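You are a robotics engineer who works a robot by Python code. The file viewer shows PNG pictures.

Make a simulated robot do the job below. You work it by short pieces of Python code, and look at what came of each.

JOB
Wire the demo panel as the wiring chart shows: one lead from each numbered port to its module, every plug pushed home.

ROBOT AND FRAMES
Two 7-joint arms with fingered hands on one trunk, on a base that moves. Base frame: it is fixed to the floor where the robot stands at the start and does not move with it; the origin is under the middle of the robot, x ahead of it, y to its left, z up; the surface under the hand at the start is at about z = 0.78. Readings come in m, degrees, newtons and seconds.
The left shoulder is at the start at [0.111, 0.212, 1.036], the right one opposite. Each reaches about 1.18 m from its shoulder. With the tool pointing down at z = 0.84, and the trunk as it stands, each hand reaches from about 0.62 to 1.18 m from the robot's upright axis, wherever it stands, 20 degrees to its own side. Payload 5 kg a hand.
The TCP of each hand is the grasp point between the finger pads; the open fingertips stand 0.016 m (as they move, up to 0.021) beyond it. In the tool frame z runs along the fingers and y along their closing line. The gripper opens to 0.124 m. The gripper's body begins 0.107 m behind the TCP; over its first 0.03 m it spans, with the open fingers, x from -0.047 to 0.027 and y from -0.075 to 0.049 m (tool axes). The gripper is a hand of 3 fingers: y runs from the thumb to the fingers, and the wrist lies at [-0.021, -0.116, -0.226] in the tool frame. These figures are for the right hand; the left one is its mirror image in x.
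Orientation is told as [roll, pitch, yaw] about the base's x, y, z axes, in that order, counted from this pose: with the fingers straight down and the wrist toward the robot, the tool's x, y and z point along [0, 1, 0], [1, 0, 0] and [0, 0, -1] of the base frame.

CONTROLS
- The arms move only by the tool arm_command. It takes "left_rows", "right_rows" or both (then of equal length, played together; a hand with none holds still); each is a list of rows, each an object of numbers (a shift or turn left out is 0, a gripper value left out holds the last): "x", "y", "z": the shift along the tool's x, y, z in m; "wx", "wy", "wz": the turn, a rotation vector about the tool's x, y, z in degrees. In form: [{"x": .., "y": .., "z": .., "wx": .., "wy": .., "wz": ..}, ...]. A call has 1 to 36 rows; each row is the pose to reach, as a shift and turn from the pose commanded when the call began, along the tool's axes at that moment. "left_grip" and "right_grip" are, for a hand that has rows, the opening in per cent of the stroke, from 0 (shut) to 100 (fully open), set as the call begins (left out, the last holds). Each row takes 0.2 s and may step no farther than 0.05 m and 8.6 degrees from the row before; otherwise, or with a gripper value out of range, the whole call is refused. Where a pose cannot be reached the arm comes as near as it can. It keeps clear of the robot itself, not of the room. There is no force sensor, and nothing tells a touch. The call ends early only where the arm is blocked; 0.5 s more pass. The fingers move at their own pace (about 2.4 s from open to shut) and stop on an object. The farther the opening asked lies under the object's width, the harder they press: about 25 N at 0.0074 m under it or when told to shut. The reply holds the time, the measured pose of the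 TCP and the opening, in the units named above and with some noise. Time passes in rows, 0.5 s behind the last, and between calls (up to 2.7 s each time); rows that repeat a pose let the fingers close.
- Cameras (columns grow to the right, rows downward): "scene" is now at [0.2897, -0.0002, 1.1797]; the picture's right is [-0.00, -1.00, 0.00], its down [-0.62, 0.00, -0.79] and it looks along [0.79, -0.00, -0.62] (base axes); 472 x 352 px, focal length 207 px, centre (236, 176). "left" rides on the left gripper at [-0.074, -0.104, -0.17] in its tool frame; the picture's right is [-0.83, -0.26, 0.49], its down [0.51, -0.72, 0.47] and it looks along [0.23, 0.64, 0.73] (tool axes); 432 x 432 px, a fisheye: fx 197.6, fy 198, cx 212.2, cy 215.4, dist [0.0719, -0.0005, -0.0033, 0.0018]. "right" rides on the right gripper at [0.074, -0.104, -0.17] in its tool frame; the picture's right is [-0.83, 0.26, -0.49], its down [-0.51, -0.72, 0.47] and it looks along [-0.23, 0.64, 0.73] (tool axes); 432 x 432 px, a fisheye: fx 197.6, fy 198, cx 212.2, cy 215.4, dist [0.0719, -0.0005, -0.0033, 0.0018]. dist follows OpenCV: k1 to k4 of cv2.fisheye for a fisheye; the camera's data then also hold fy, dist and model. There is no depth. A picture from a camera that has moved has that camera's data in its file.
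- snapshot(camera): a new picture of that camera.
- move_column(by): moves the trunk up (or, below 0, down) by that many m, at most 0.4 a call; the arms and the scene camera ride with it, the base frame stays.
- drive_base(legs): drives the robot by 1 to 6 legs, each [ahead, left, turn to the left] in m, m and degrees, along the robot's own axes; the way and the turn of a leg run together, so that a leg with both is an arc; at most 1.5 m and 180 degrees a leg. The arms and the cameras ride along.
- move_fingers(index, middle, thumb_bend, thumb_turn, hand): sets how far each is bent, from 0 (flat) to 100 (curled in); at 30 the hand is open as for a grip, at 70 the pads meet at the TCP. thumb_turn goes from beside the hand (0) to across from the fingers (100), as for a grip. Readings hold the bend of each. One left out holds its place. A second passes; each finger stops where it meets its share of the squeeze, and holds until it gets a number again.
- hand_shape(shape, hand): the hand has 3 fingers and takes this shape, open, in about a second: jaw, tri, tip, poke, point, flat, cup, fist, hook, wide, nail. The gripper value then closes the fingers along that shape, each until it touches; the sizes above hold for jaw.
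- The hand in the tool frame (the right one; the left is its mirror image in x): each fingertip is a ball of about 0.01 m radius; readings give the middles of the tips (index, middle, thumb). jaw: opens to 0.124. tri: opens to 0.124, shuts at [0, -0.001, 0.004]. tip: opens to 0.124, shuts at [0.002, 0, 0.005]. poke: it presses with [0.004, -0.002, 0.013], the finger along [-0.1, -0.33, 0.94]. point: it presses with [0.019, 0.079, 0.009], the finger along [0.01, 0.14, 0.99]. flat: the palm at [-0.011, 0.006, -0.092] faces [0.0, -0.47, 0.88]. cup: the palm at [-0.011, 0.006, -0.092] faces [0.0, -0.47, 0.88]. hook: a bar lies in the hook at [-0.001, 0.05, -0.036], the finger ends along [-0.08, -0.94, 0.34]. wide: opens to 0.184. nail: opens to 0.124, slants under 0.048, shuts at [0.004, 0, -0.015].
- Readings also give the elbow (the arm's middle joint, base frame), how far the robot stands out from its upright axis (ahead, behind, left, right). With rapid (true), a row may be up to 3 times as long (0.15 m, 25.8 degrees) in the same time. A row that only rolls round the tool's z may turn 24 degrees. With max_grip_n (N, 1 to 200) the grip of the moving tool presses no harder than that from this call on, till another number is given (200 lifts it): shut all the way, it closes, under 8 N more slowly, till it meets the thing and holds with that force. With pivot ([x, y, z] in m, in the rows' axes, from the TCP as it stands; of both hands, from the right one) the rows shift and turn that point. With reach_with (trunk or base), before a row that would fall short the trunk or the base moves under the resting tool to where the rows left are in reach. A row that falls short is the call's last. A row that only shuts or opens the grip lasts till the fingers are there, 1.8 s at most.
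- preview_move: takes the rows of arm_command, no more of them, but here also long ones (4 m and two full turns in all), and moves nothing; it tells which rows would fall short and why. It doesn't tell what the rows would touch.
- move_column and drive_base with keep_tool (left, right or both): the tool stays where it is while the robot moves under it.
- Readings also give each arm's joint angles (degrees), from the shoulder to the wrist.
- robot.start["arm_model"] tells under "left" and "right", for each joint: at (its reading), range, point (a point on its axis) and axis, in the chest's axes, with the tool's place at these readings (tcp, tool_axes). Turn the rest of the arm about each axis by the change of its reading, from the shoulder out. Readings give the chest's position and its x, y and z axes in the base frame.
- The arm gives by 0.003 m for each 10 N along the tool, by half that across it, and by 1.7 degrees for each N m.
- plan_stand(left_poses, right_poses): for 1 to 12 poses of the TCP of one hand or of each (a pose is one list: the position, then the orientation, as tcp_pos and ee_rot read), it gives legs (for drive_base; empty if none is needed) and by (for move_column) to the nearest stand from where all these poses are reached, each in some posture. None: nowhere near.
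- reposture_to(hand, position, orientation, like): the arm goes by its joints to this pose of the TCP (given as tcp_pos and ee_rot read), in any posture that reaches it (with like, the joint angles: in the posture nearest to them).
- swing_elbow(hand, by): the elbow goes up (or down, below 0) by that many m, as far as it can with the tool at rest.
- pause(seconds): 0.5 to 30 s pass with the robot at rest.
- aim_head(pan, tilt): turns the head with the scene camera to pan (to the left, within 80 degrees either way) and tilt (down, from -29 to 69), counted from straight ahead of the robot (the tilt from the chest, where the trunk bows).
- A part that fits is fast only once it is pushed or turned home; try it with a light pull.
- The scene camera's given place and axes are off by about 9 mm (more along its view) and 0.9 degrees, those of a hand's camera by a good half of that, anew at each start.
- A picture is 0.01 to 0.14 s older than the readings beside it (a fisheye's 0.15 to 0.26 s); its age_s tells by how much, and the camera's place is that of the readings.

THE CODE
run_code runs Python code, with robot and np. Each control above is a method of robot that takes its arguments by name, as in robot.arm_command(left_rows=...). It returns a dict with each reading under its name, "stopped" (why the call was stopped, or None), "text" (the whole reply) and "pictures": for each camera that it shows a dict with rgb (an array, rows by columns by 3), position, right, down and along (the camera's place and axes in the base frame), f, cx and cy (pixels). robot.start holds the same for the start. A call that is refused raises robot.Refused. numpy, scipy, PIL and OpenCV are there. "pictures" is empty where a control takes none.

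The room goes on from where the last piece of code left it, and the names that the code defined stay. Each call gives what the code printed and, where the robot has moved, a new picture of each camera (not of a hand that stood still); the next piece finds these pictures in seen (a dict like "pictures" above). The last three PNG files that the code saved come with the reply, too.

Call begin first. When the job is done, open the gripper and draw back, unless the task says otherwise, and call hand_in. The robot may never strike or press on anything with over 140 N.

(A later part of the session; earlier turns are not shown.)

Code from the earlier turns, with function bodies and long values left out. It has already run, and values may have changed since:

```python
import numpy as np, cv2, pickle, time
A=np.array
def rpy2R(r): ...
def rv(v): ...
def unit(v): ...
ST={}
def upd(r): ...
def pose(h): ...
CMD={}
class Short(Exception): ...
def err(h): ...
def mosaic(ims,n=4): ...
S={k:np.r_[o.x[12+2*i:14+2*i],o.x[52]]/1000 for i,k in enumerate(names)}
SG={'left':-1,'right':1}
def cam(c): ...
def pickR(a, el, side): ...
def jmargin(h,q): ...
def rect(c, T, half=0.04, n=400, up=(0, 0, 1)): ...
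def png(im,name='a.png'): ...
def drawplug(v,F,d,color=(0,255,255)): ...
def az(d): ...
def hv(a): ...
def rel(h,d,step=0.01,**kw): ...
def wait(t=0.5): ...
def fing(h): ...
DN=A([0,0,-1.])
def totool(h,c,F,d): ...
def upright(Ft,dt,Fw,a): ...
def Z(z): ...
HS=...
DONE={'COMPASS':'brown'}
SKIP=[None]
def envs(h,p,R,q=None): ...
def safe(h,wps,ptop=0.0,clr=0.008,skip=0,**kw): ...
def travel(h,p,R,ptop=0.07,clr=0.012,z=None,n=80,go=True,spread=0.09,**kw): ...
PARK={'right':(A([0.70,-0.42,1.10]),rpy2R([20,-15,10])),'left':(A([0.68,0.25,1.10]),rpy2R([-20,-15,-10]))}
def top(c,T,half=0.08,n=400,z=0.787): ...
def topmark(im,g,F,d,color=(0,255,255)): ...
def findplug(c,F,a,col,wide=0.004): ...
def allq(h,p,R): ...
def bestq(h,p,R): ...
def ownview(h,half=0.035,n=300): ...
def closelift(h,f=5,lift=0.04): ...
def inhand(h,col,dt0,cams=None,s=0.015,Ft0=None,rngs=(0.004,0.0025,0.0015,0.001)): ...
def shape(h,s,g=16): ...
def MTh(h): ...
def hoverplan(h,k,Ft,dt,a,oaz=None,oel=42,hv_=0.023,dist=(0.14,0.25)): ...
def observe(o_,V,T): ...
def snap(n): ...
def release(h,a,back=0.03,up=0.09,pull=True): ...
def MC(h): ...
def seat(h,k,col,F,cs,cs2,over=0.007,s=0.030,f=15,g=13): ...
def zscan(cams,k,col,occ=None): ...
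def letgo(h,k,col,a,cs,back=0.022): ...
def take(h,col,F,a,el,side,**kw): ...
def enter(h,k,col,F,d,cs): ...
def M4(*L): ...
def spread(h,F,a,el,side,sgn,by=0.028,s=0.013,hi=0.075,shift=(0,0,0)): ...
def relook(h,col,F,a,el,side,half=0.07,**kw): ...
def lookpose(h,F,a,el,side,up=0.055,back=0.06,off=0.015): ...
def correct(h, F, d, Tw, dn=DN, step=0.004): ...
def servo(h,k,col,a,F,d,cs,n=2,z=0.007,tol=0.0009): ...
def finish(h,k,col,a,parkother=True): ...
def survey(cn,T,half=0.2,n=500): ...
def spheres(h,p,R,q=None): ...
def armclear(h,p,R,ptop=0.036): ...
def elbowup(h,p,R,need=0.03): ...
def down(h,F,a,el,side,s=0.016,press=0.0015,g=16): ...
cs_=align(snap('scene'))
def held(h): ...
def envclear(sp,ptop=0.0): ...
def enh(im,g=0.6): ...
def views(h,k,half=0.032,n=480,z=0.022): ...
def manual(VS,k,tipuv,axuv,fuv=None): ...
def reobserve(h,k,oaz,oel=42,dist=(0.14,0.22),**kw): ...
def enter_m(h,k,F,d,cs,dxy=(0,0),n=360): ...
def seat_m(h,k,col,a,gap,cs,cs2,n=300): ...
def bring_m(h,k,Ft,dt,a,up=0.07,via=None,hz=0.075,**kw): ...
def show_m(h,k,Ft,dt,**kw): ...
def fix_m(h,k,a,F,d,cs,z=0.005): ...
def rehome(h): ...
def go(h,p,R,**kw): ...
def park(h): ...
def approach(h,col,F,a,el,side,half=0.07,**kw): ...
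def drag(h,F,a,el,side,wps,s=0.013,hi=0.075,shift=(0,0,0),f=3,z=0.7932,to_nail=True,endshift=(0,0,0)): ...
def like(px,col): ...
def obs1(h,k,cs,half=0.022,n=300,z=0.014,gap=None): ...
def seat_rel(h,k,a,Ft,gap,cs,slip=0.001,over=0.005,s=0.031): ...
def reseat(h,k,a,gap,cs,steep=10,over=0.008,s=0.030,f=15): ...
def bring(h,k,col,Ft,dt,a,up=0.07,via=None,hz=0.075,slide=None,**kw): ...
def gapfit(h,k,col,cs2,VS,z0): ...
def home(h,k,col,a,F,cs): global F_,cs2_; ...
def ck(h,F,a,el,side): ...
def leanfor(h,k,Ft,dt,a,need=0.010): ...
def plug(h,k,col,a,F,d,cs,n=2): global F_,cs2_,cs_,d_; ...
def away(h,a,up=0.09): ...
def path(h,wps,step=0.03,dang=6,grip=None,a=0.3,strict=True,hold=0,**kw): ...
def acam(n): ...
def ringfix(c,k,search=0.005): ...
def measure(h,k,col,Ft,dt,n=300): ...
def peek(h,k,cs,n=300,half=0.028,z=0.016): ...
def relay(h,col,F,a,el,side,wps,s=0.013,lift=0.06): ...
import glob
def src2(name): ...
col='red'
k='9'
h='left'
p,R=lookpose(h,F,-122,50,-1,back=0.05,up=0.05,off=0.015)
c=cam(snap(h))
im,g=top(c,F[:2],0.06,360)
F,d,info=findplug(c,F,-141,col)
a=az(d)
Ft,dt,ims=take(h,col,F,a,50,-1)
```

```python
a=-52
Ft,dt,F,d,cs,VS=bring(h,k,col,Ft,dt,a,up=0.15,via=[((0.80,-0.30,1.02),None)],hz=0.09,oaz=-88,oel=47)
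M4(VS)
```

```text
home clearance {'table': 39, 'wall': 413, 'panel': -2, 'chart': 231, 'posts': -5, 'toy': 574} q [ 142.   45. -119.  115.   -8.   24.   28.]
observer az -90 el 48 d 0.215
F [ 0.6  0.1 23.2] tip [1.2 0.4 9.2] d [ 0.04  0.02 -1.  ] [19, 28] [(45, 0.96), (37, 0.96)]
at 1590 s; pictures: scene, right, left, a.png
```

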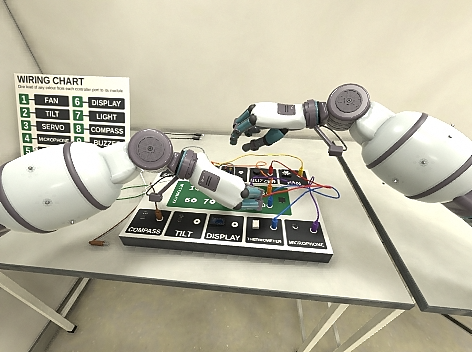

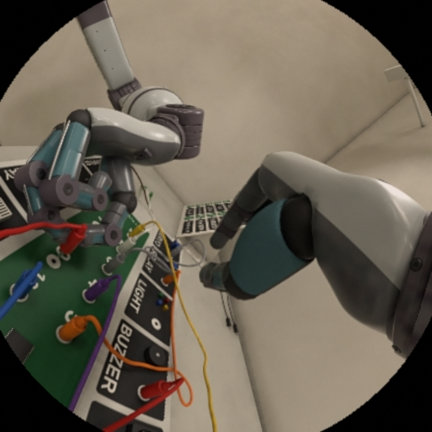

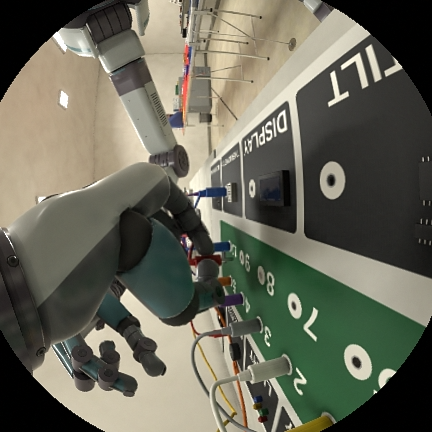

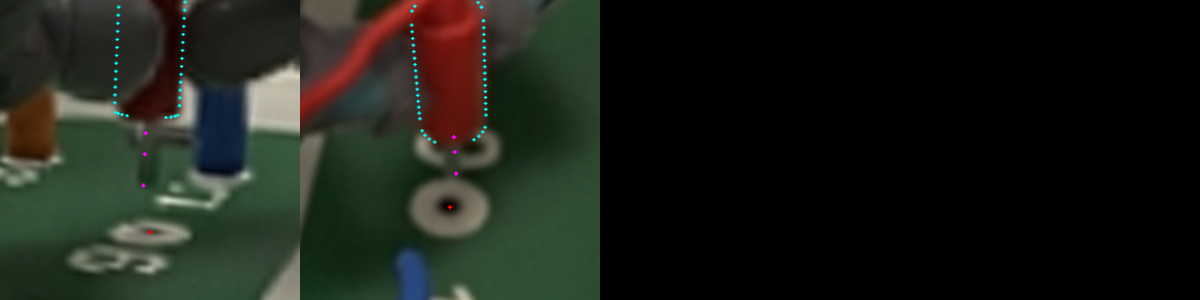

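```python
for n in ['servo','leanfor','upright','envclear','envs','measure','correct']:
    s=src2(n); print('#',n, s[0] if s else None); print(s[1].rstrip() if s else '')
Ft2,dt2=totool(h,cs[0],F,d); print(Ft2,dt2,np.degrees(np.arccos(dt2[2])))
for aa in (-40,-46,-52,-58,-64,-70):
    ph,R=upright(Ft2,dt2,S[k],aa); q=bestq(h,ph,R); print(aa,envs(h,ph+hv(aa)*0.006,R,q),envs(h,ph+Z(0.006),R,q),q.round(0),jmargin(h,q).round())
```

```text
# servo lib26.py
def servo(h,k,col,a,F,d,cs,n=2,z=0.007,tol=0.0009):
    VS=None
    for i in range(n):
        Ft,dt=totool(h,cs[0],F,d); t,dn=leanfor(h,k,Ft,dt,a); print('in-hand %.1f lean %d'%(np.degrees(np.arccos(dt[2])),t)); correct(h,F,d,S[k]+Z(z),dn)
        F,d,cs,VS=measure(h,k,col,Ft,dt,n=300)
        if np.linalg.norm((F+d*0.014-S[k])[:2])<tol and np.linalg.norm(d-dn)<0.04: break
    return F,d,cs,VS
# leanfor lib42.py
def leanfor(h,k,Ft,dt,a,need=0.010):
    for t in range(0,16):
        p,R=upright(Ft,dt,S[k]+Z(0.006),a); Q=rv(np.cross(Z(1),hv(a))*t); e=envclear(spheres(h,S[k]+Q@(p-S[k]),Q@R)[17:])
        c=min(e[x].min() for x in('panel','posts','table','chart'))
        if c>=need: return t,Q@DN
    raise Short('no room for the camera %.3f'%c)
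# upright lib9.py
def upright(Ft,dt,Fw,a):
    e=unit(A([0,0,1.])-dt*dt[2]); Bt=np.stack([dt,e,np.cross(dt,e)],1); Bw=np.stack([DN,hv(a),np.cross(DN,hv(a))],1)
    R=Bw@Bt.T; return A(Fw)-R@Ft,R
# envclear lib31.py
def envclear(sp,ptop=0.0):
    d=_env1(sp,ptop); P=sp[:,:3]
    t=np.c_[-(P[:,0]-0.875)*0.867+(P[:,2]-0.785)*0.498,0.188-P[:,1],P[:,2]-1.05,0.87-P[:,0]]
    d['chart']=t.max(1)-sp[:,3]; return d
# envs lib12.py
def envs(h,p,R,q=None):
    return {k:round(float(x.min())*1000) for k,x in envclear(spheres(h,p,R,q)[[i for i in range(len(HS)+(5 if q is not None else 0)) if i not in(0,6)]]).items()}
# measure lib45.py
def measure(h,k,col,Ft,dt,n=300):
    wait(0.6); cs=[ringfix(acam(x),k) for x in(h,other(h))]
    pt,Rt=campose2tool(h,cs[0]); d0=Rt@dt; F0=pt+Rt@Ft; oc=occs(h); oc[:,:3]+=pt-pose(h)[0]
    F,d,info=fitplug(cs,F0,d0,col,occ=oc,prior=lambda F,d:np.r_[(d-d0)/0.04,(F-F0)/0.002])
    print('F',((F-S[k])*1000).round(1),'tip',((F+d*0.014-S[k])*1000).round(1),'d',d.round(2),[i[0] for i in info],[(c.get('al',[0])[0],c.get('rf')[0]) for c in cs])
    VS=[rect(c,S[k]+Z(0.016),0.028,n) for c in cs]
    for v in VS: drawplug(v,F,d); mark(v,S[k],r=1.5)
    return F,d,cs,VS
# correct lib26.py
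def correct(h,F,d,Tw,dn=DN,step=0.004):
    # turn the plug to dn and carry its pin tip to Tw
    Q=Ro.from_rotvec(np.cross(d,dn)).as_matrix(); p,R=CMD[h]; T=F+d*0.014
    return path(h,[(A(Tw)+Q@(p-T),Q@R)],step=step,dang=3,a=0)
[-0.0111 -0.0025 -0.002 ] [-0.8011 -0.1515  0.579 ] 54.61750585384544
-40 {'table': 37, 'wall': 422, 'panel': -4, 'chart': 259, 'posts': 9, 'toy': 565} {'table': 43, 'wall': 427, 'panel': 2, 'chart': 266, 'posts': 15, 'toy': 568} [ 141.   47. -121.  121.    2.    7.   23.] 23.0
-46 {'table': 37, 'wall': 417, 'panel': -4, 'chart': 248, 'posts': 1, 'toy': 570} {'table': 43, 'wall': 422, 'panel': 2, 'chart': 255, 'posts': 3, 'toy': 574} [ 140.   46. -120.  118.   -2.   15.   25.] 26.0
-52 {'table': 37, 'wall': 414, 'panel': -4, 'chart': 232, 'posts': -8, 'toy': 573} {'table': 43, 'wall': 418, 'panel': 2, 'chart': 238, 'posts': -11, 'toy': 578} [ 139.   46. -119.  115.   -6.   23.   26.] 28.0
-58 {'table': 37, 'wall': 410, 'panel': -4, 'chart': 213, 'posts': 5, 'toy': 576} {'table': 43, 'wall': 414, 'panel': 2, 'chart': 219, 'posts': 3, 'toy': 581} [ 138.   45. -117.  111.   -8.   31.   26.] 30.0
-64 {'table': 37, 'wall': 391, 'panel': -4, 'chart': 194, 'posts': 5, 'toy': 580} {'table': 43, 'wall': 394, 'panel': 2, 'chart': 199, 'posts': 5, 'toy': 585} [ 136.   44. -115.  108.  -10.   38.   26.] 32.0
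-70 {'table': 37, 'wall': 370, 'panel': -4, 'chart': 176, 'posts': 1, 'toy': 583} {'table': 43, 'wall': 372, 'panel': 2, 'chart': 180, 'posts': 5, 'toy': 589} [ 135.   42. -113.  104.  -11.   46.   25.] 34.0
at 1590 s; pictures: none, as the robot has not moved
```

```python
def yawto(h,k,da,up=0.018):
    p,R=CMD[h]; Q=rv(Z(da)); c=S[k]; p2=c+Q@(p-c)
    path(h,[(p+Z(up),R),(p2+Z(up),Q@R),(p2,Q@R)],step=0.008,dang=4,a=0)
yawto(h,k,11); a=-41
F,d,cs,VS=measure(h,k,col,Ft2,dt2); M4(VS)
```

```text
F [ 1.2 -0.6 24.2] tip [ 1.7 -1.  10.3] d [ 0.03 -0.02 -1.  ] [19, 29] [(48, 0.93), (36, 0.95)]
at 1593 s; pictures: scene, left, a.png
```

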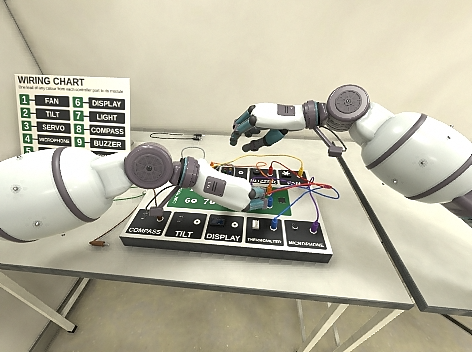

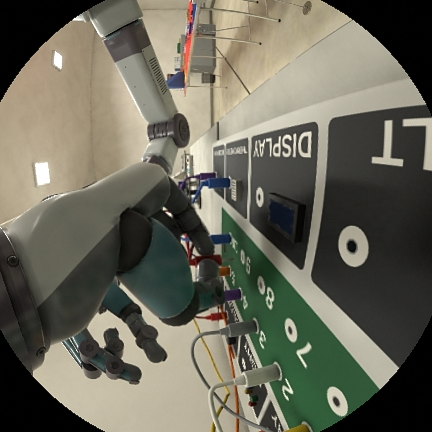

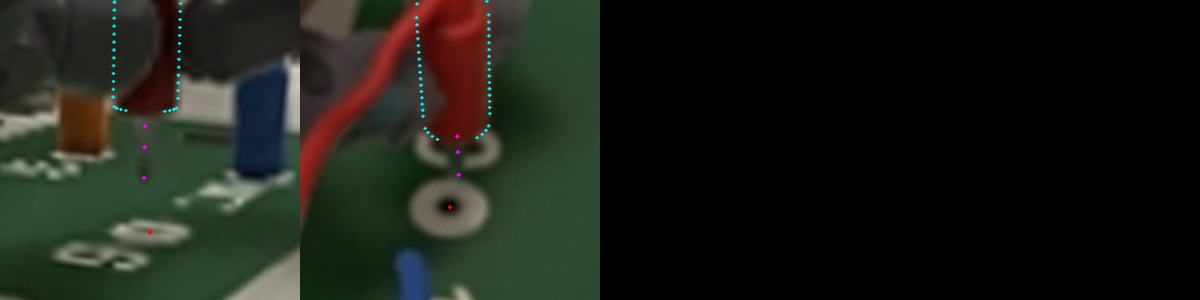

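```python
plug(h,k,col,a,F,d,cs)
```

```text
in-hand 52.9 lean 0
F [-0.5 -0.2 18. ] tip [-0.4 -0.4  4. ] d [ 0.01 -0.02 -1.  ] [19, 26] [(44, 0.94), (35, 0.89)]
gap [ 0.1  0.1 11.5] [ 0.01 -0.   -1.  ] 21.3 [18, 28]
gap [0.  0.4 7.1] [-0.   -0.01 -1.  ] 18.8 [15, 27]
regrip w 5.2 I [ -6.2  11.3 -15.6] T [ -2.9 -12.3 -16.7] [ 0.0056 -0.0045  0.0165]
pushed [-1.2 -1.7  8.3] w 2.7 I [ -6.    9.3 -15.9] T [ -0.8 -11.1 -18.1] [-2.3 -1.1 32.2]
final gap [1.7, 1.3]
at 1610 s; pictures: scene, left, a.png
```

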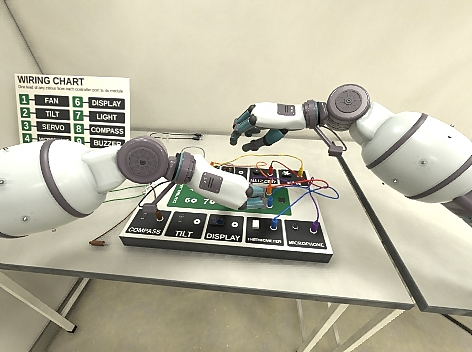

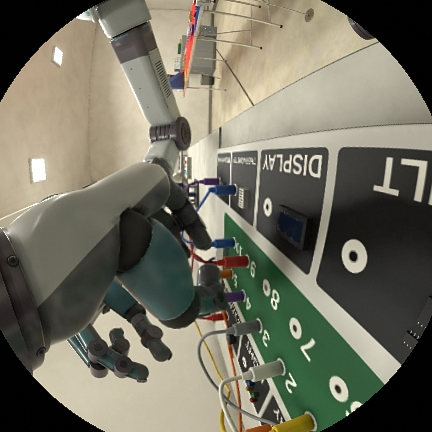

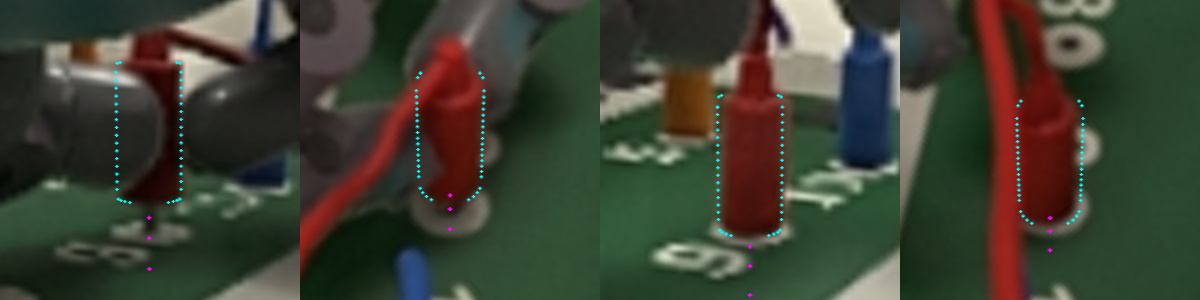

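```python
c=cam(snap('right')); c2=cam(snap('scene')); T=S[k]+Z(0.05)
png(mosaic([enh(rect(c,T,0.08,450)['rgb'],0.9),rect(c2,T,0.1,450)['rgb']],2))
```

```text
at 1610 s; pictures: a.png
```

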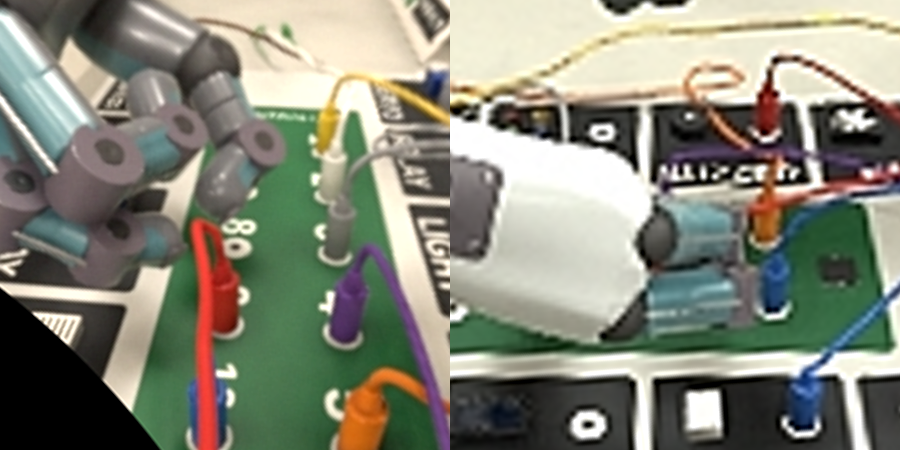

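```python
finish(h,k,col,a)
park('left')
png(survey('left',(0.70,0.20),0.22,700))
```

```text
rehome after , 'table': 0.085, 'wall': 0.326, 'panel': 0.097, 'chart': 0.404, 'posts': 0.145, 'toy': 0.004, 'q': array([123.,  75., -57., 117.,  85., -72.,  35.])}
Traceback (most recent call last):
  File "code158", line 1, in <module>
    finish(h,k,col,a)
    ~~~~~~^^^^^^^^^^^
Short: repost {'arm': 0.134, 'table': 0.077, 'wall': 0.313, 'panel': 0.095, 'chart': 0.382, 'posts': 0.145, 'toy': -0.002}
at 1615 s; pictures: scene, right, left
```

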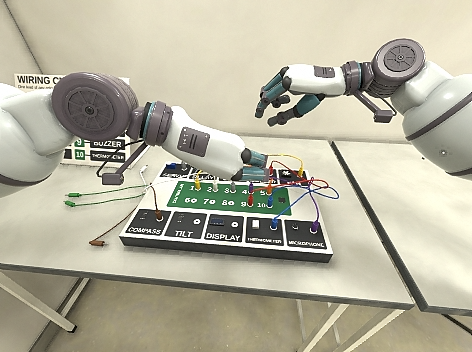

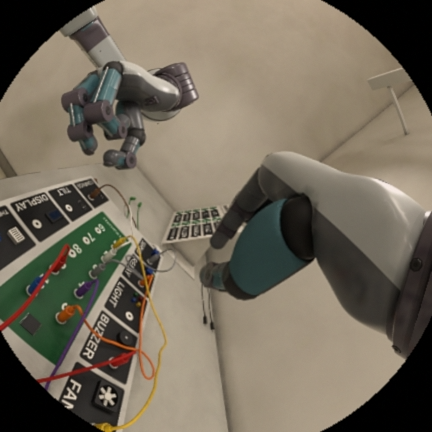

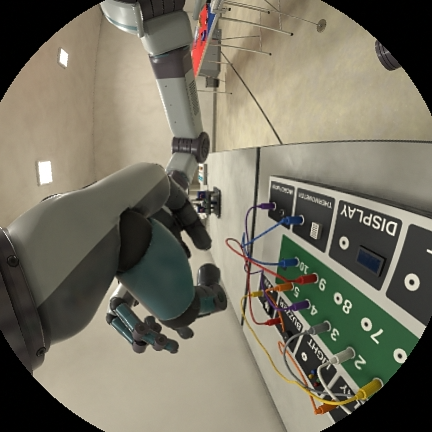

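```python
print(ST['right_elbow'],pose('right')[0],ST['right_joint angles'])
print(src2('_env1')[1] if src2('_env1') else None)
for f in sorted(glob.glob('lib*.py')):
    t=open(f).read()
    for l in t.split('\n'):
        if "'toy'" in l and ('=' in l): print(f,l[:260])
sp=spheres('right',*pose('right'),ST['right_joint angles']); e=envclear(sp)['toy']; print(e.argmin(),e.min(),sp[e.argmin()])
```

```text
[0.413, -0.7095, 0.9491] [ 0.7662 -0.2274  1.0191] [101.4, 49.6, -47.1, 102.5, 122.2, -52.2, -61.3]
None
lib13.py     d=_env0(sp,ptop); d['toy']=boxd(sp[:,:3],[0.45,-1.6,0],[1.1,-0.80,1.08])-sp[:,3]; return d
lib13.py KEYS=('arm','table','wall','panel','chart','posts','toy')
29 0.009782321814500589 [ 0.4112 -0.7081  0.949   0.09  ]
at 1615 s; pictures: none, as the robot has not moved
```

```python
upd(robot.swing_elbow(hand='right',by=0.1)); print(ST['right_elbow'])
try: print(travel('right',*PARK['right'],clr=0.0)['stopped'])
except Short as e: print(e)
park('left')
png(survey('left',(0.70,0.20),0.22,700))
```

```text
[0.3988, -0.7382, 1.0429]
None
at 1625 s; pictures: scene, right, left, a.png
```

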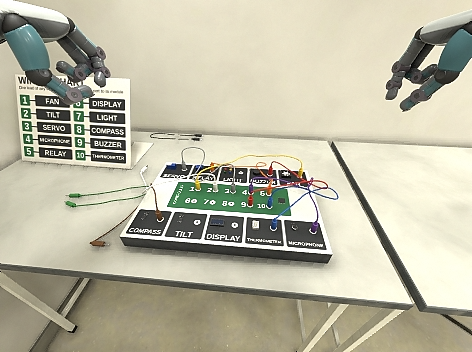

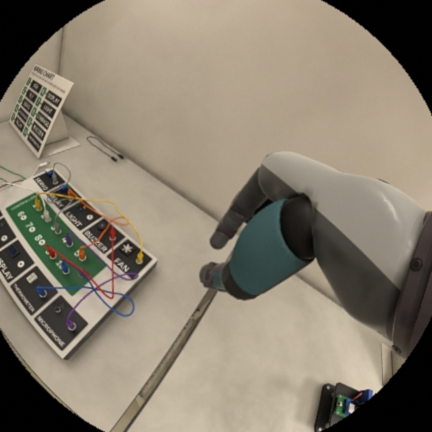

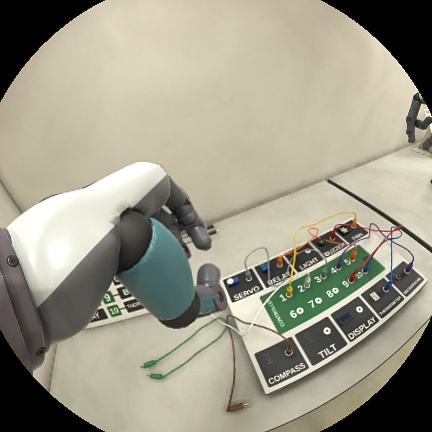

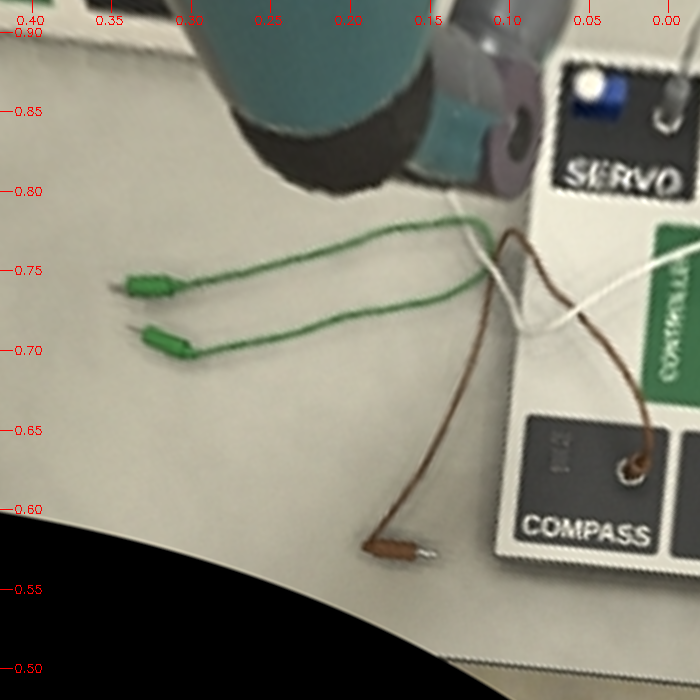

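```python
col='brown'; k='8'
ck(h,(0.573,0.158),-97,50,-1); ck(h,(0.573,0.158),-97,60,-1)
c=cam(snap('left')); c2=cam(snap('scene')); T=A([0.73,0.09,0.82])
png(mosaic([rect(c,T,0.09,450)['rgb'],rect(c2,T,0.09,450)['rgb']],2))
```

```text
(0.573, 0.158) -97 50 -1 [(18, 50, 'panel', [103, 94, -86, 125, 107, -24, 20]), (18, 50, 'panel', [88, 94, -71, 125, 108, -23, 19])]
(0.573, 0.158) -97 60 -1 [(15, 50, 'panel', [104, 93, -83, 129, 85, -30, 37]), (15, 50, 'panel', [91, 93, -71, 129, 86, -30, 37])]
at 1625 s; pictures: a.png
```

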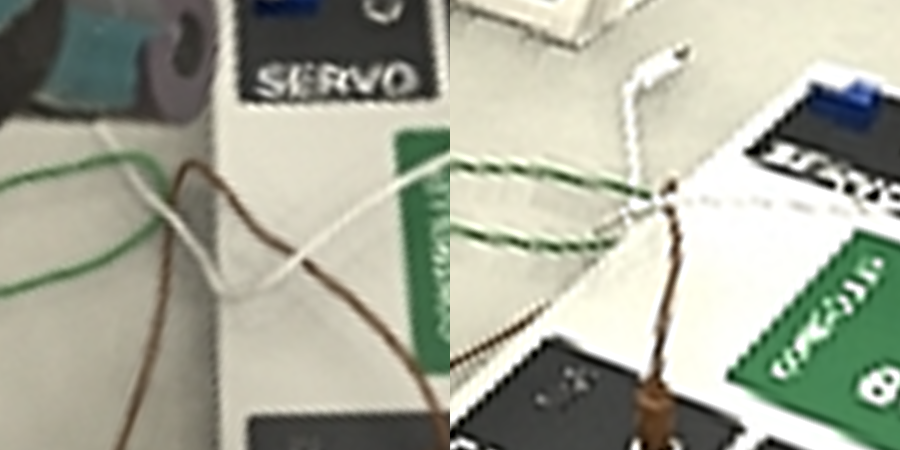

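```python
F,a,im,info=approach(h,col,(0.573,0.158,0.787),-97,50,-1)
c=cam(snap('left')); T=A([0.73,0.09,0.82])
png(mosaic([cv2.resize(im,(450,450)),enh(rect(c,T,0.09,450)['rgb'],0.9)],2))
```

```text
brown [0.5733 0.1603 0.787 ] -97.3 [(44, 44, 0.18)]
at 1629 s; pictures: scene, left, a.png
```

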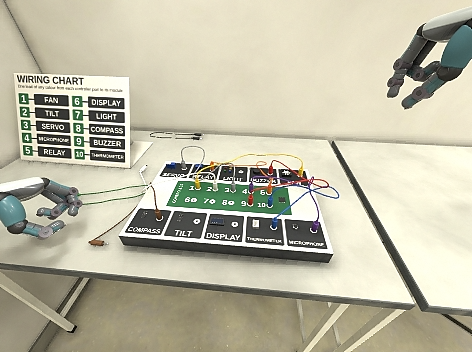

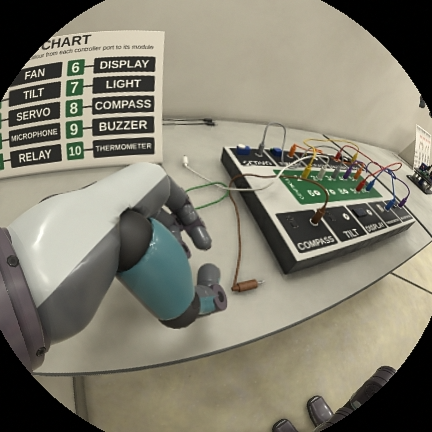

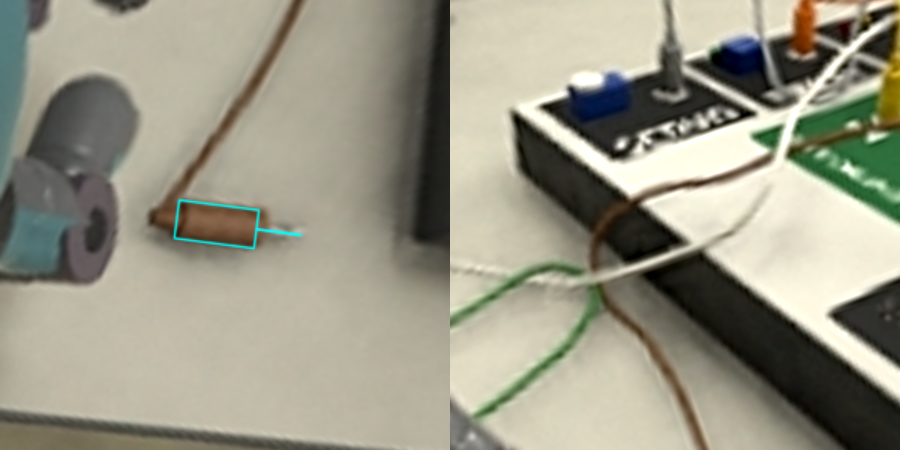

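```python
R_=pickR(a,50,-1)
Ft,dt,ims=take(h,col,F-R_[:,1]*0.0015,a,50,-1,s=0.0145,g=15); png(mosaic(ims,2))
```

```text
down [ 0.2 -0.9  0.2] w 18.6 I [ -4.8  20.2 -14.6] T [ -3.2 -19.3 -17.1] [0.7916 0.7926] elbow z 1.0695
shut [ 0.1 -0.9 -0.1] w 6.8 I [ -5.4  12.1 -15.2] T [ -3.1 -14.8 -17.5] [0.7922 0.7925]
lift w 6.5 I [ -5.4  12.1 -15.2] T [ -3.1 -14.8 -17.5]
inhand [-10.4  -1.4  -3.1] [-0.773 -0.088  0.628] ang 51.1 s 13.1 [(20, 21, 0.15)]
at 1637 s; pictures: scene, left, a.png
```

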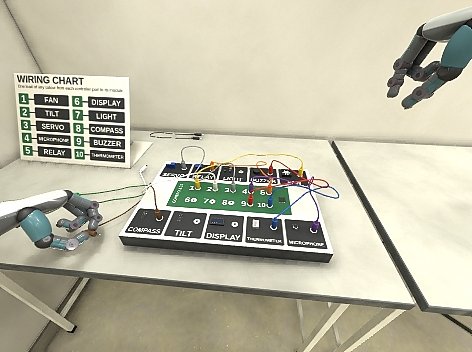

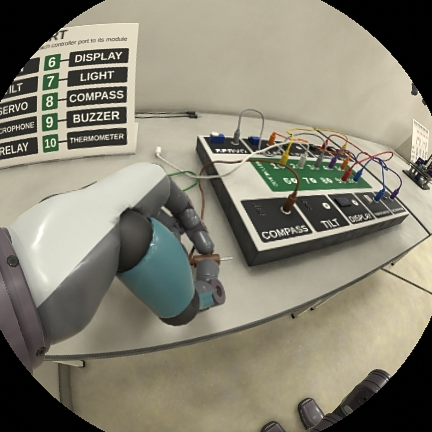

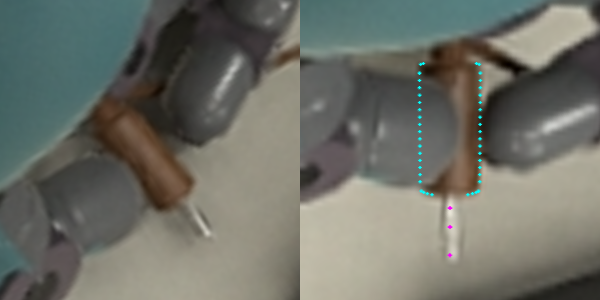

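```python
def azscan(h,k,Ft,dt,As=(-25,-30,-35,-40,-46,-52,-58,-64,-70,-80)):
    SKIP[0]=k; dt2=unit(dt+A([SG[h]*0.06,0,-0.08]))
    for aa in As:
        ph,R=upright(Ft,dt2,S[k],aa); q=bestq(h,ph,R); e=envs(h,ph+hv(aa)*0.006,R,q); e2=envs(h,ph+Z(0.006),R,q)
        print(aa,{x:(e[x],e2[x]) for x in('panel','posts','chart')},q.round(0),jmargin(h,q).round())
azscan(h,k,Ft,dt)
rel(h,Z(0.05),step=0.01); png(ownview(h,0.06,400)['rgb'])
```

```text
-25 {'panel': (-3, 3), 'posts': (1, 7), 'chart': (240, 246)} [ 134.   55. -113.  128.   33.  -10.  -12.] 16.0
-30 {'panel': (-3, 3), 'posts': (4, 10), 'chart': (237, 241)} [ 141.   53. -122.  126.   39.   -2.  -18.] 18.0
-35 {'panel': (-3, 3), 'posts': (7, 13), 'chart': (234, 236)} [ 143.   52. -123.  123.   -4.    6.   24.] 21.0
-40 {'panel': (-3, 3), 'posts': (9, 16), 'chart': (231, 230)} [ 142.   52. -122.  121.   -8.   13.   25.] 23.0
-46 {'panel': (-3, 3), 'posts': (7, 12), 'chart': (229, 224)} [ 140.   52. -120.  118.  -11.   21.   26.] 26.0
-52 {'panel': (-3, 3), 'posts': (7, 9), 'chart': (221, 222)} [ 138.   51. -117.  114.  -13.   29.   25.] 30.0
-58 {'panel': (-3, 3), 'posts': (6, 6), 'chart': (202, 208)} [ 136.   50. -115.  111.  -14.   37.   24.] 32.0
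-64 {'panel': (-3, 3), 'posts': (4, 5), 'chart': (183, 188)} [ 134.   49. -113.  107.  -15.   44.   23.] 34.0
-70 {'panel': (-3, 3), 'posts': (0, 4), 'chart': (164, 169)} [ 133.   47. -111.  104.  -16.   51.   21.] 36.0
-80 {'panel': (-3, 3), 'posts': (-4, -2), 'chart': (133, 137)} [ 131.   44. -108.   98.  -17.   63.   19.] 39.0
at 1638 s; pictures: scene, left, a.png
```

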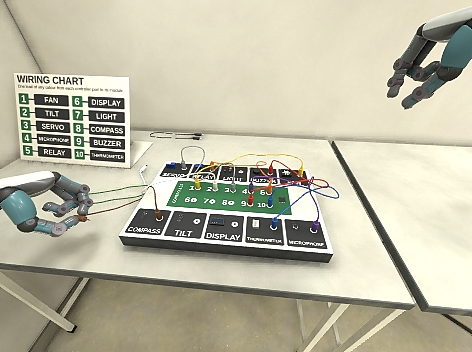

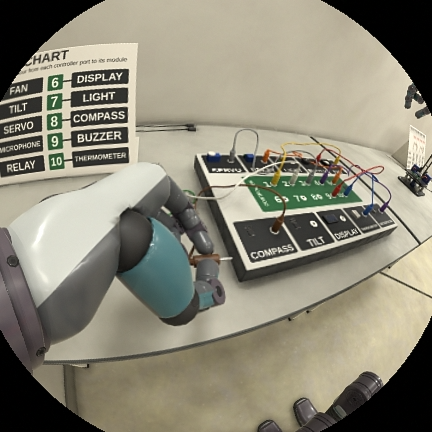

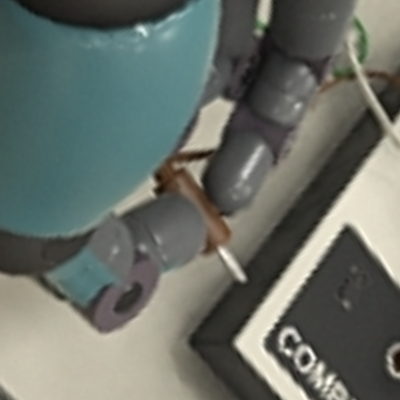

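```python
a=-42
Ft,dt,F,d,cs,VS=bring(h,k,col,Ft,dt,a,up=0.09,via=[((0.60,0.02,1.0),None)],hz=0.09,oaz=-82,oel=48)
M4(VS)
```

```text
home clearance {'table': 38, 'wall': 418, 'panel': -3, 'chart': 230, 'posts': 7, 'toy': 618} q [ 144.   52. -122.  120.   -9.   16.   28.]
observer az -79 el 52 d 0.208
F [ 0.9 -1.  23. ] tip [ 1.8 -2.5  9.1] d [ 0.07 -0.11 -0.99] [13, 29] [(42, 0.93), (37, 0.95)]
at 1657 s; pictures: scene, right, left, a.png
```

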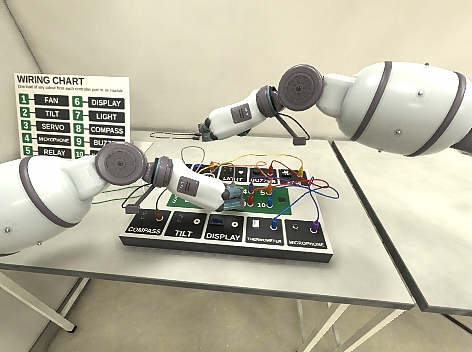

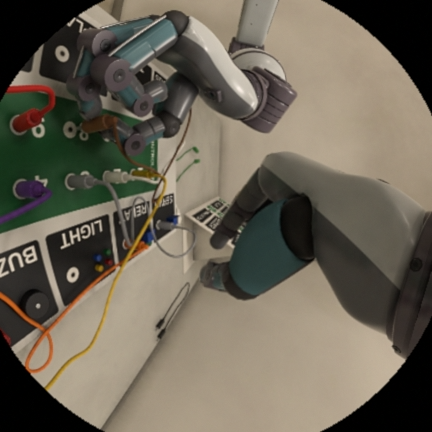

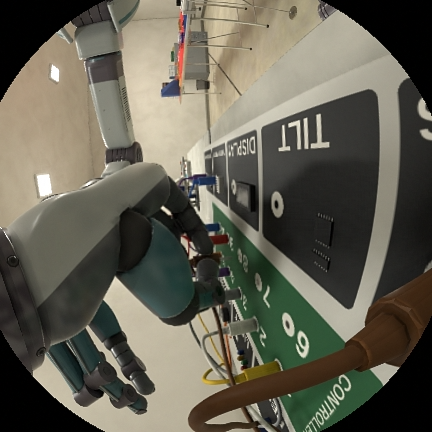

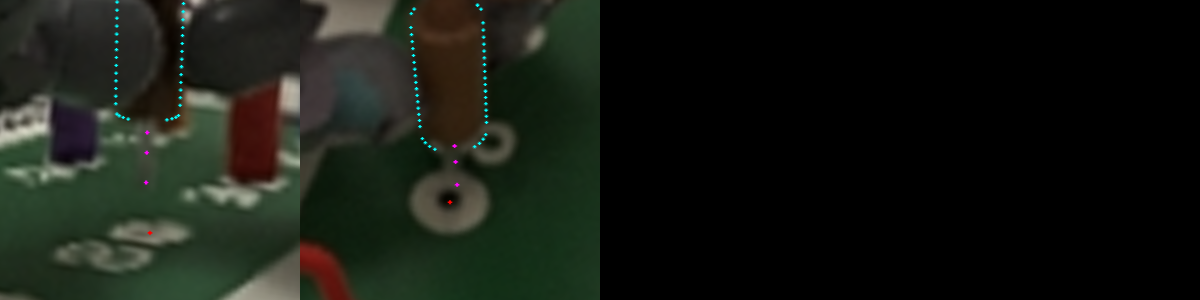

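```python
F,d,cs,VS=servo(h,k,col,a,F,d,cs,n=2,z=0.005)
for v in VS: v['rgb']=enh(v['rgb'],0.7)
M4(VS)
```

```text
in-hand 49.8 lean 0
F [ 0.3  1.9 18.8] tip [-0.3  4.1  5. ] d [-0.05  0.16 -0.99] [14, 28] [(45, 0.97), (38, 0.94)]
in-hand 58.1 lean 1
F [-0.1  0.4 19.7] tip [-0.2  0.1  5.7] d [-0.01 -0.02 -1.  ] [15, 31] [(31, 0.92), (38, 0.91)]
at 1660 s; pictures: scene, left, a.png
```

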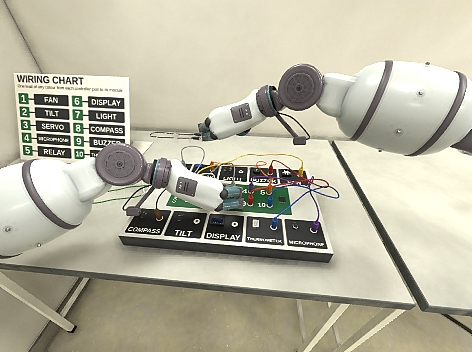

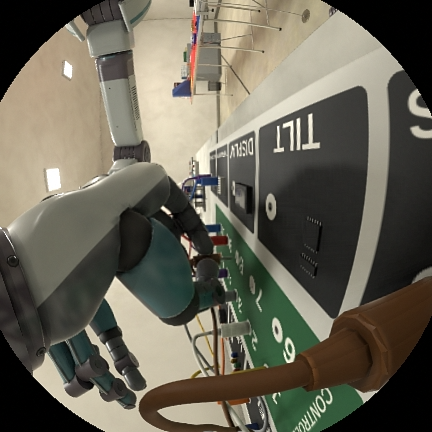

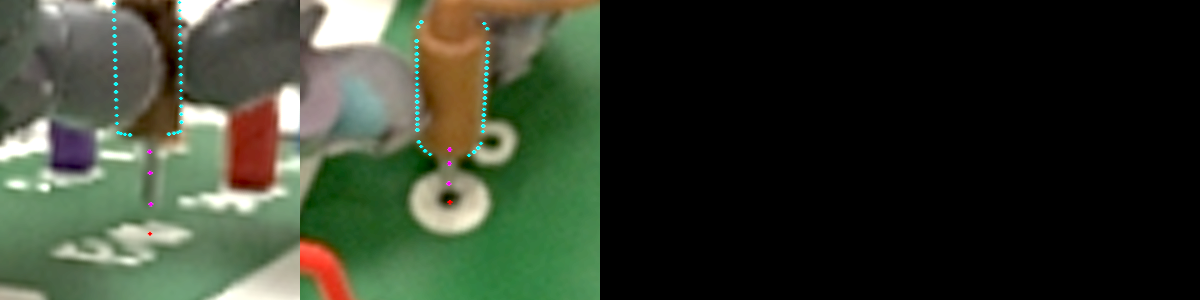

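```python
plug(h,k,col,a,F,d,cs,n=1)
```

```text
in-hand 56.5 lean 0
F [-0.1  0.  18.4] tip [-0.2 -0.3  4.4] d [-0.01 -0.02 -1.  ] [19, 31] [(34, 0.92), (38, 0.91)]
gap [ 0.1 -1.2 13.1] [-0.02  0.07 -1.  ] 11.3 [12, 28]
Traceback (most recent call last):
  File "code167", line 1, in <module>
    plug(h,k,col,a,F,d,cs,n=1)
    ~~~~^^^^^^^^^^^^^^^^^^^^^^
Short: pin may have missed
at 1663 s; pictures: scene, left, a.png
```

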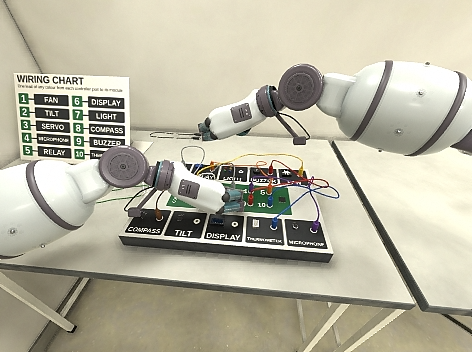

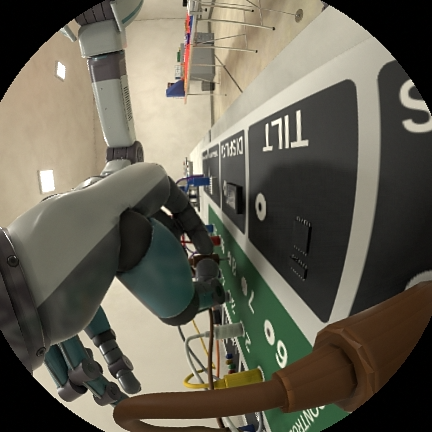

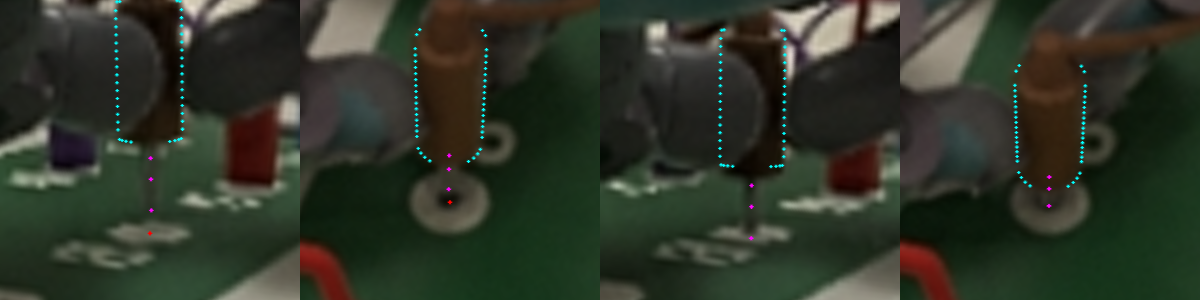

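```python
cs2,VS=peek(h,k,cs_,n=450)
for v in VS: v['rgb']=enh(v['rgb'],0.7); drawplug(v,S[k]+Z(0.0113),DN)
png(mosaic([v['rgb'] for v in VS],2)); print(err(h)[0],fing(h))
```

```text
[ 0.9512 -0.7726 -0.339 ] w 6.1 I [ -5.4  12.1 -15.2] T [ -3.1 -14.8 -17.5]
at 1664 s; pictures: scene, a.png
```

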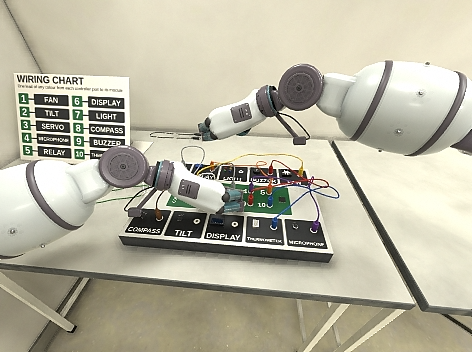

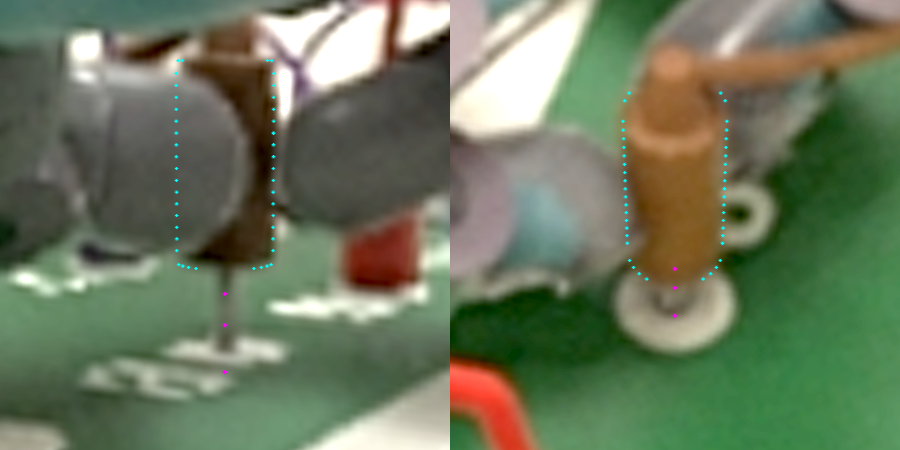

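```python
home(h,k,col,a,S[k]+Z(0.0115),cs_)
```

```text
gap [ 0.2 -0.2  7.5] [-0.02  0.05 -1.  ] 10.8 [12, 23]
regrip w 5.1 I [ -5.7  10.8 -15.2] T [ -2.  -14.5 -17. ] [ 0.0048 -0.0045  0.02  ]
pushed [-2.3  2.4  4.2] w 3.2 I [ -5.7  10.8 -15.2] T [ -1.3 -13.4 -16. ] [-2.5  1.8 28.9]
final gap [1.5, -1.5]
at 1677 s; pictures: scene, left, a.png
```

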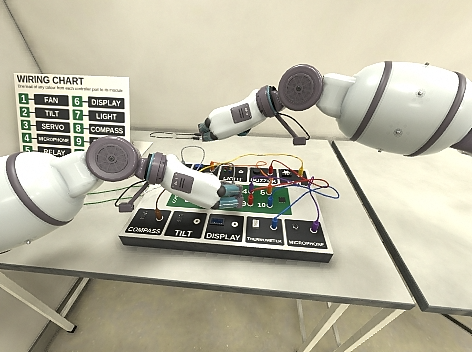

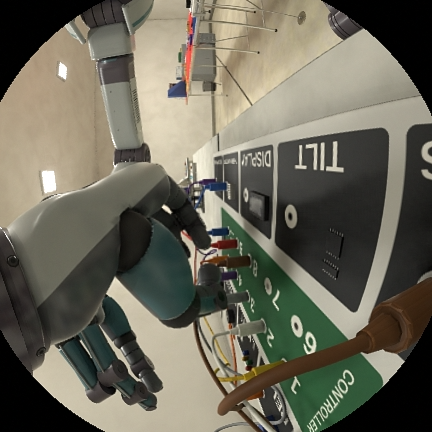

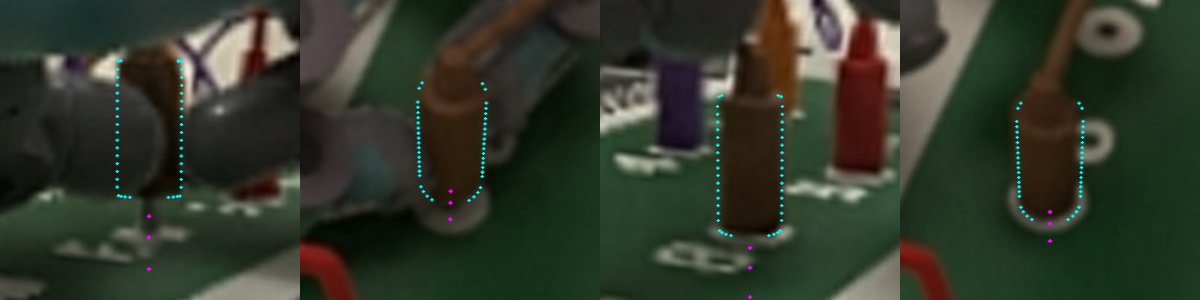

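```python
DONE[k]=col; SKIP[0]=None; pickle.dump(DONE,open('done.pkl','wb'))
rel(h,A([-0.025,0.008,0.022]),step=0.008); rel(h,A([-0.025,0.005,0.015]),step=0.01); wait(0.5)
c=cam(snap('right')); png(enh(rect(c,S[k]+A([-0.02,0.05,0.05]),0.11,500)['rgb'],0.9))
```

```text
at 1680 s; pictures: scene, left, a.png
```

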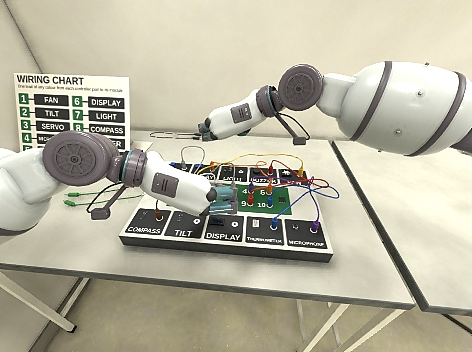

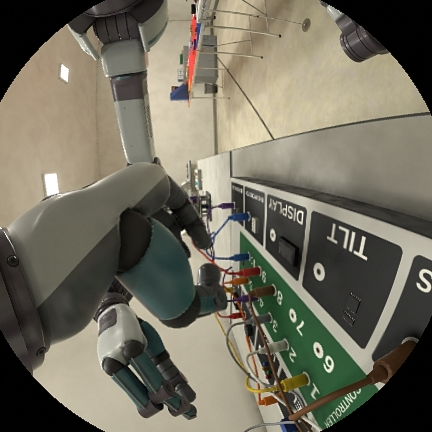

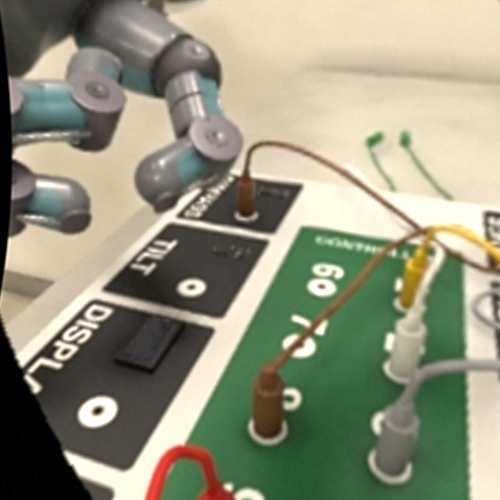

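```python
rel(h,Z(0.08),step=0.02)
p,R=pose('right'); safe('right',[(p+A([-0.01,-0.04,0.06]),R)],clr=0.0)
try: park('right')
except Short as e: print(e)
park('left')
c=cam(snap('right')); 
png(survey('right',(0.98,0.08),0.2,600))
```

```text
at 1696 s; pictures: scene, right, left, a.png
```

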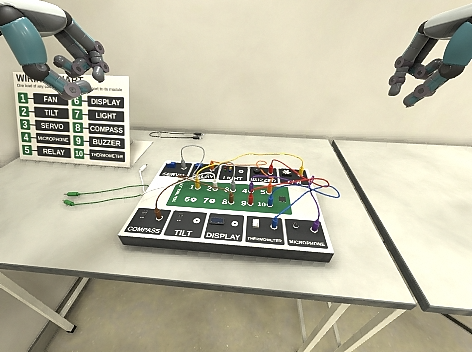

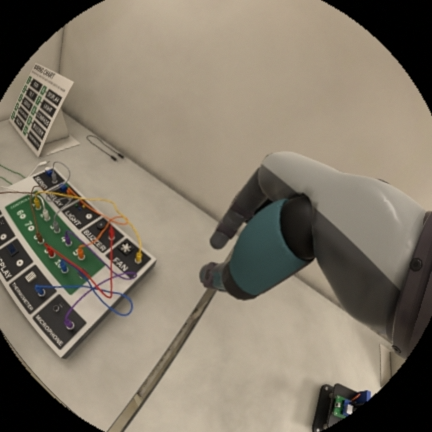

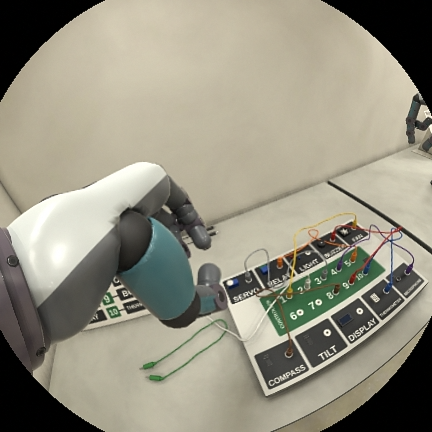

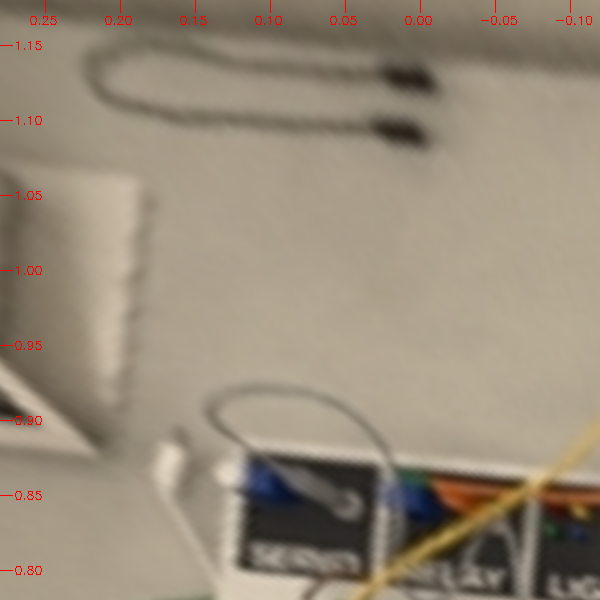

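```python
upd(robot.hand_shape(shape='poke',hand='left')); print(ST['left_shape'],ST['left_fingertips'])
def pokeR(pitch,yaw): return rv(Z(yaw))@rpy2R([0,-pitch,0])
print(pokeR(28,0).round(2))
TI=A(ST['left_fingertips'])[0]
for pitch,yaw in [(25,0),(30,0),(30,-15),(30,15),(35,0)]:
    R=pokeR(pitch,yaw); p=A([1.112,0.03,0.792])-R@TI; q=bestq('left',p,R)
    print(pitch,yaw,None if q is None else (q.round(0),jmargin('left',q).round(),envs('left',p,R,q)))
print(HS if len(HS)<40 else len(HS))
```

```text
poke [[-0.0035, 0.0082, 0.0064], [0.0134, -0.0043, -0.0504], [-0.0143, 0.0005, -0.0462]]
[[ 0.    0.88  0.47]
 [ 1.    0.    0.  ]
 [ 0.    0.47 -0.88]]
25 0 (array([112.,  31., -76.,  67.,  29., -44.,  55.]), np.float64(54.0), {'table': 3, 'wall': -7, 'panel': 62, 'chart': 62, 'posts': 48, 'toy': 736})
30 0 (array([117.,  33., -89.,  70.,  22., -39.,  72.]), np.float64(53.0), {'table': -2, 'wall': -1, 'panel': 61, 'chart': 66, 'posts': 40, 'toy': 736})
30 -15 (array([110.,  34., -75.,  66.,  42., -26.,  36.]), np.float64(57.0), {'table': -2, 'wall': -1, 'panel': 62, 'chart': 26, 'posts': 57, 'toy': 790})
30 15 (array([120.,  28., -95.,  69.,  18., -55.,  86.]), np.float64(50.0), {'table': -2, 'wall': -1, 'panel': 60, 'chart': 87, 'posts': 35, 'toy': 688})
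35 0 (array([115.,  34., -88.,  72.,  11., -39.,  80.]), np.float64(55.0), {'table': -7, 'wall': 5, 'panel': 39, 'chart': 66, 'posts': 24, 'toy': 736})
[[ 0.005   0.014  -0.015   0.01  ]
 [ 0.005   0.026  -0.017   0.0095]
 [ 0.005   0.037  -0.018   0.012 ]
 [ 0.005   0.047  -0.031   0.01  ]
 [ 0.005   0.056  -0.044   0.013 ]
 [ 0.005   0.05   -0.068   0.012 ]
 [ 0.003  -0.015  -0.016   0.011 ]
 [ 0.003  -0.029  -0.02    0.011 ]
 [-0.002  -0.043  -0.024   0.013 ]
 [ 0.008  -0.043  -0.024   0.013 ]
 [ 0.002  -0.046  -0.044   0.013 ]
 [ 0.     -0.048  -0.064   0.016 ]
 [-0.015   0.004  -0.038   0.0115]
 [-0.015   0.02   -0.04    0.01  ]
 [-0.016   0.036  -0.042   0.013 ]
 [-0.013  -0.004  -0.056   0.01  ]
 [-0.017   0.042  -0.068   0.012 ]
 [-0.005   0.03   -0.095   0.028 ]
 [ 0.     -0.04   -0.095   0.025 ]
 [-0.01   -0.015  -0.125   0.04  ]
 [-0.015  -0.06   -0.165   0.04  ]
 [ 0.077  -0.112  -0.18    0.02  ]
 [ 0.055  -0.118  -0.2     0.012 ]
 [ 0.03   -0.115  -0.21    0.02  ]
 [-0.021  -0.116  -0.226   0.05  ]]
at 1698 s; pictures: scene, left
```

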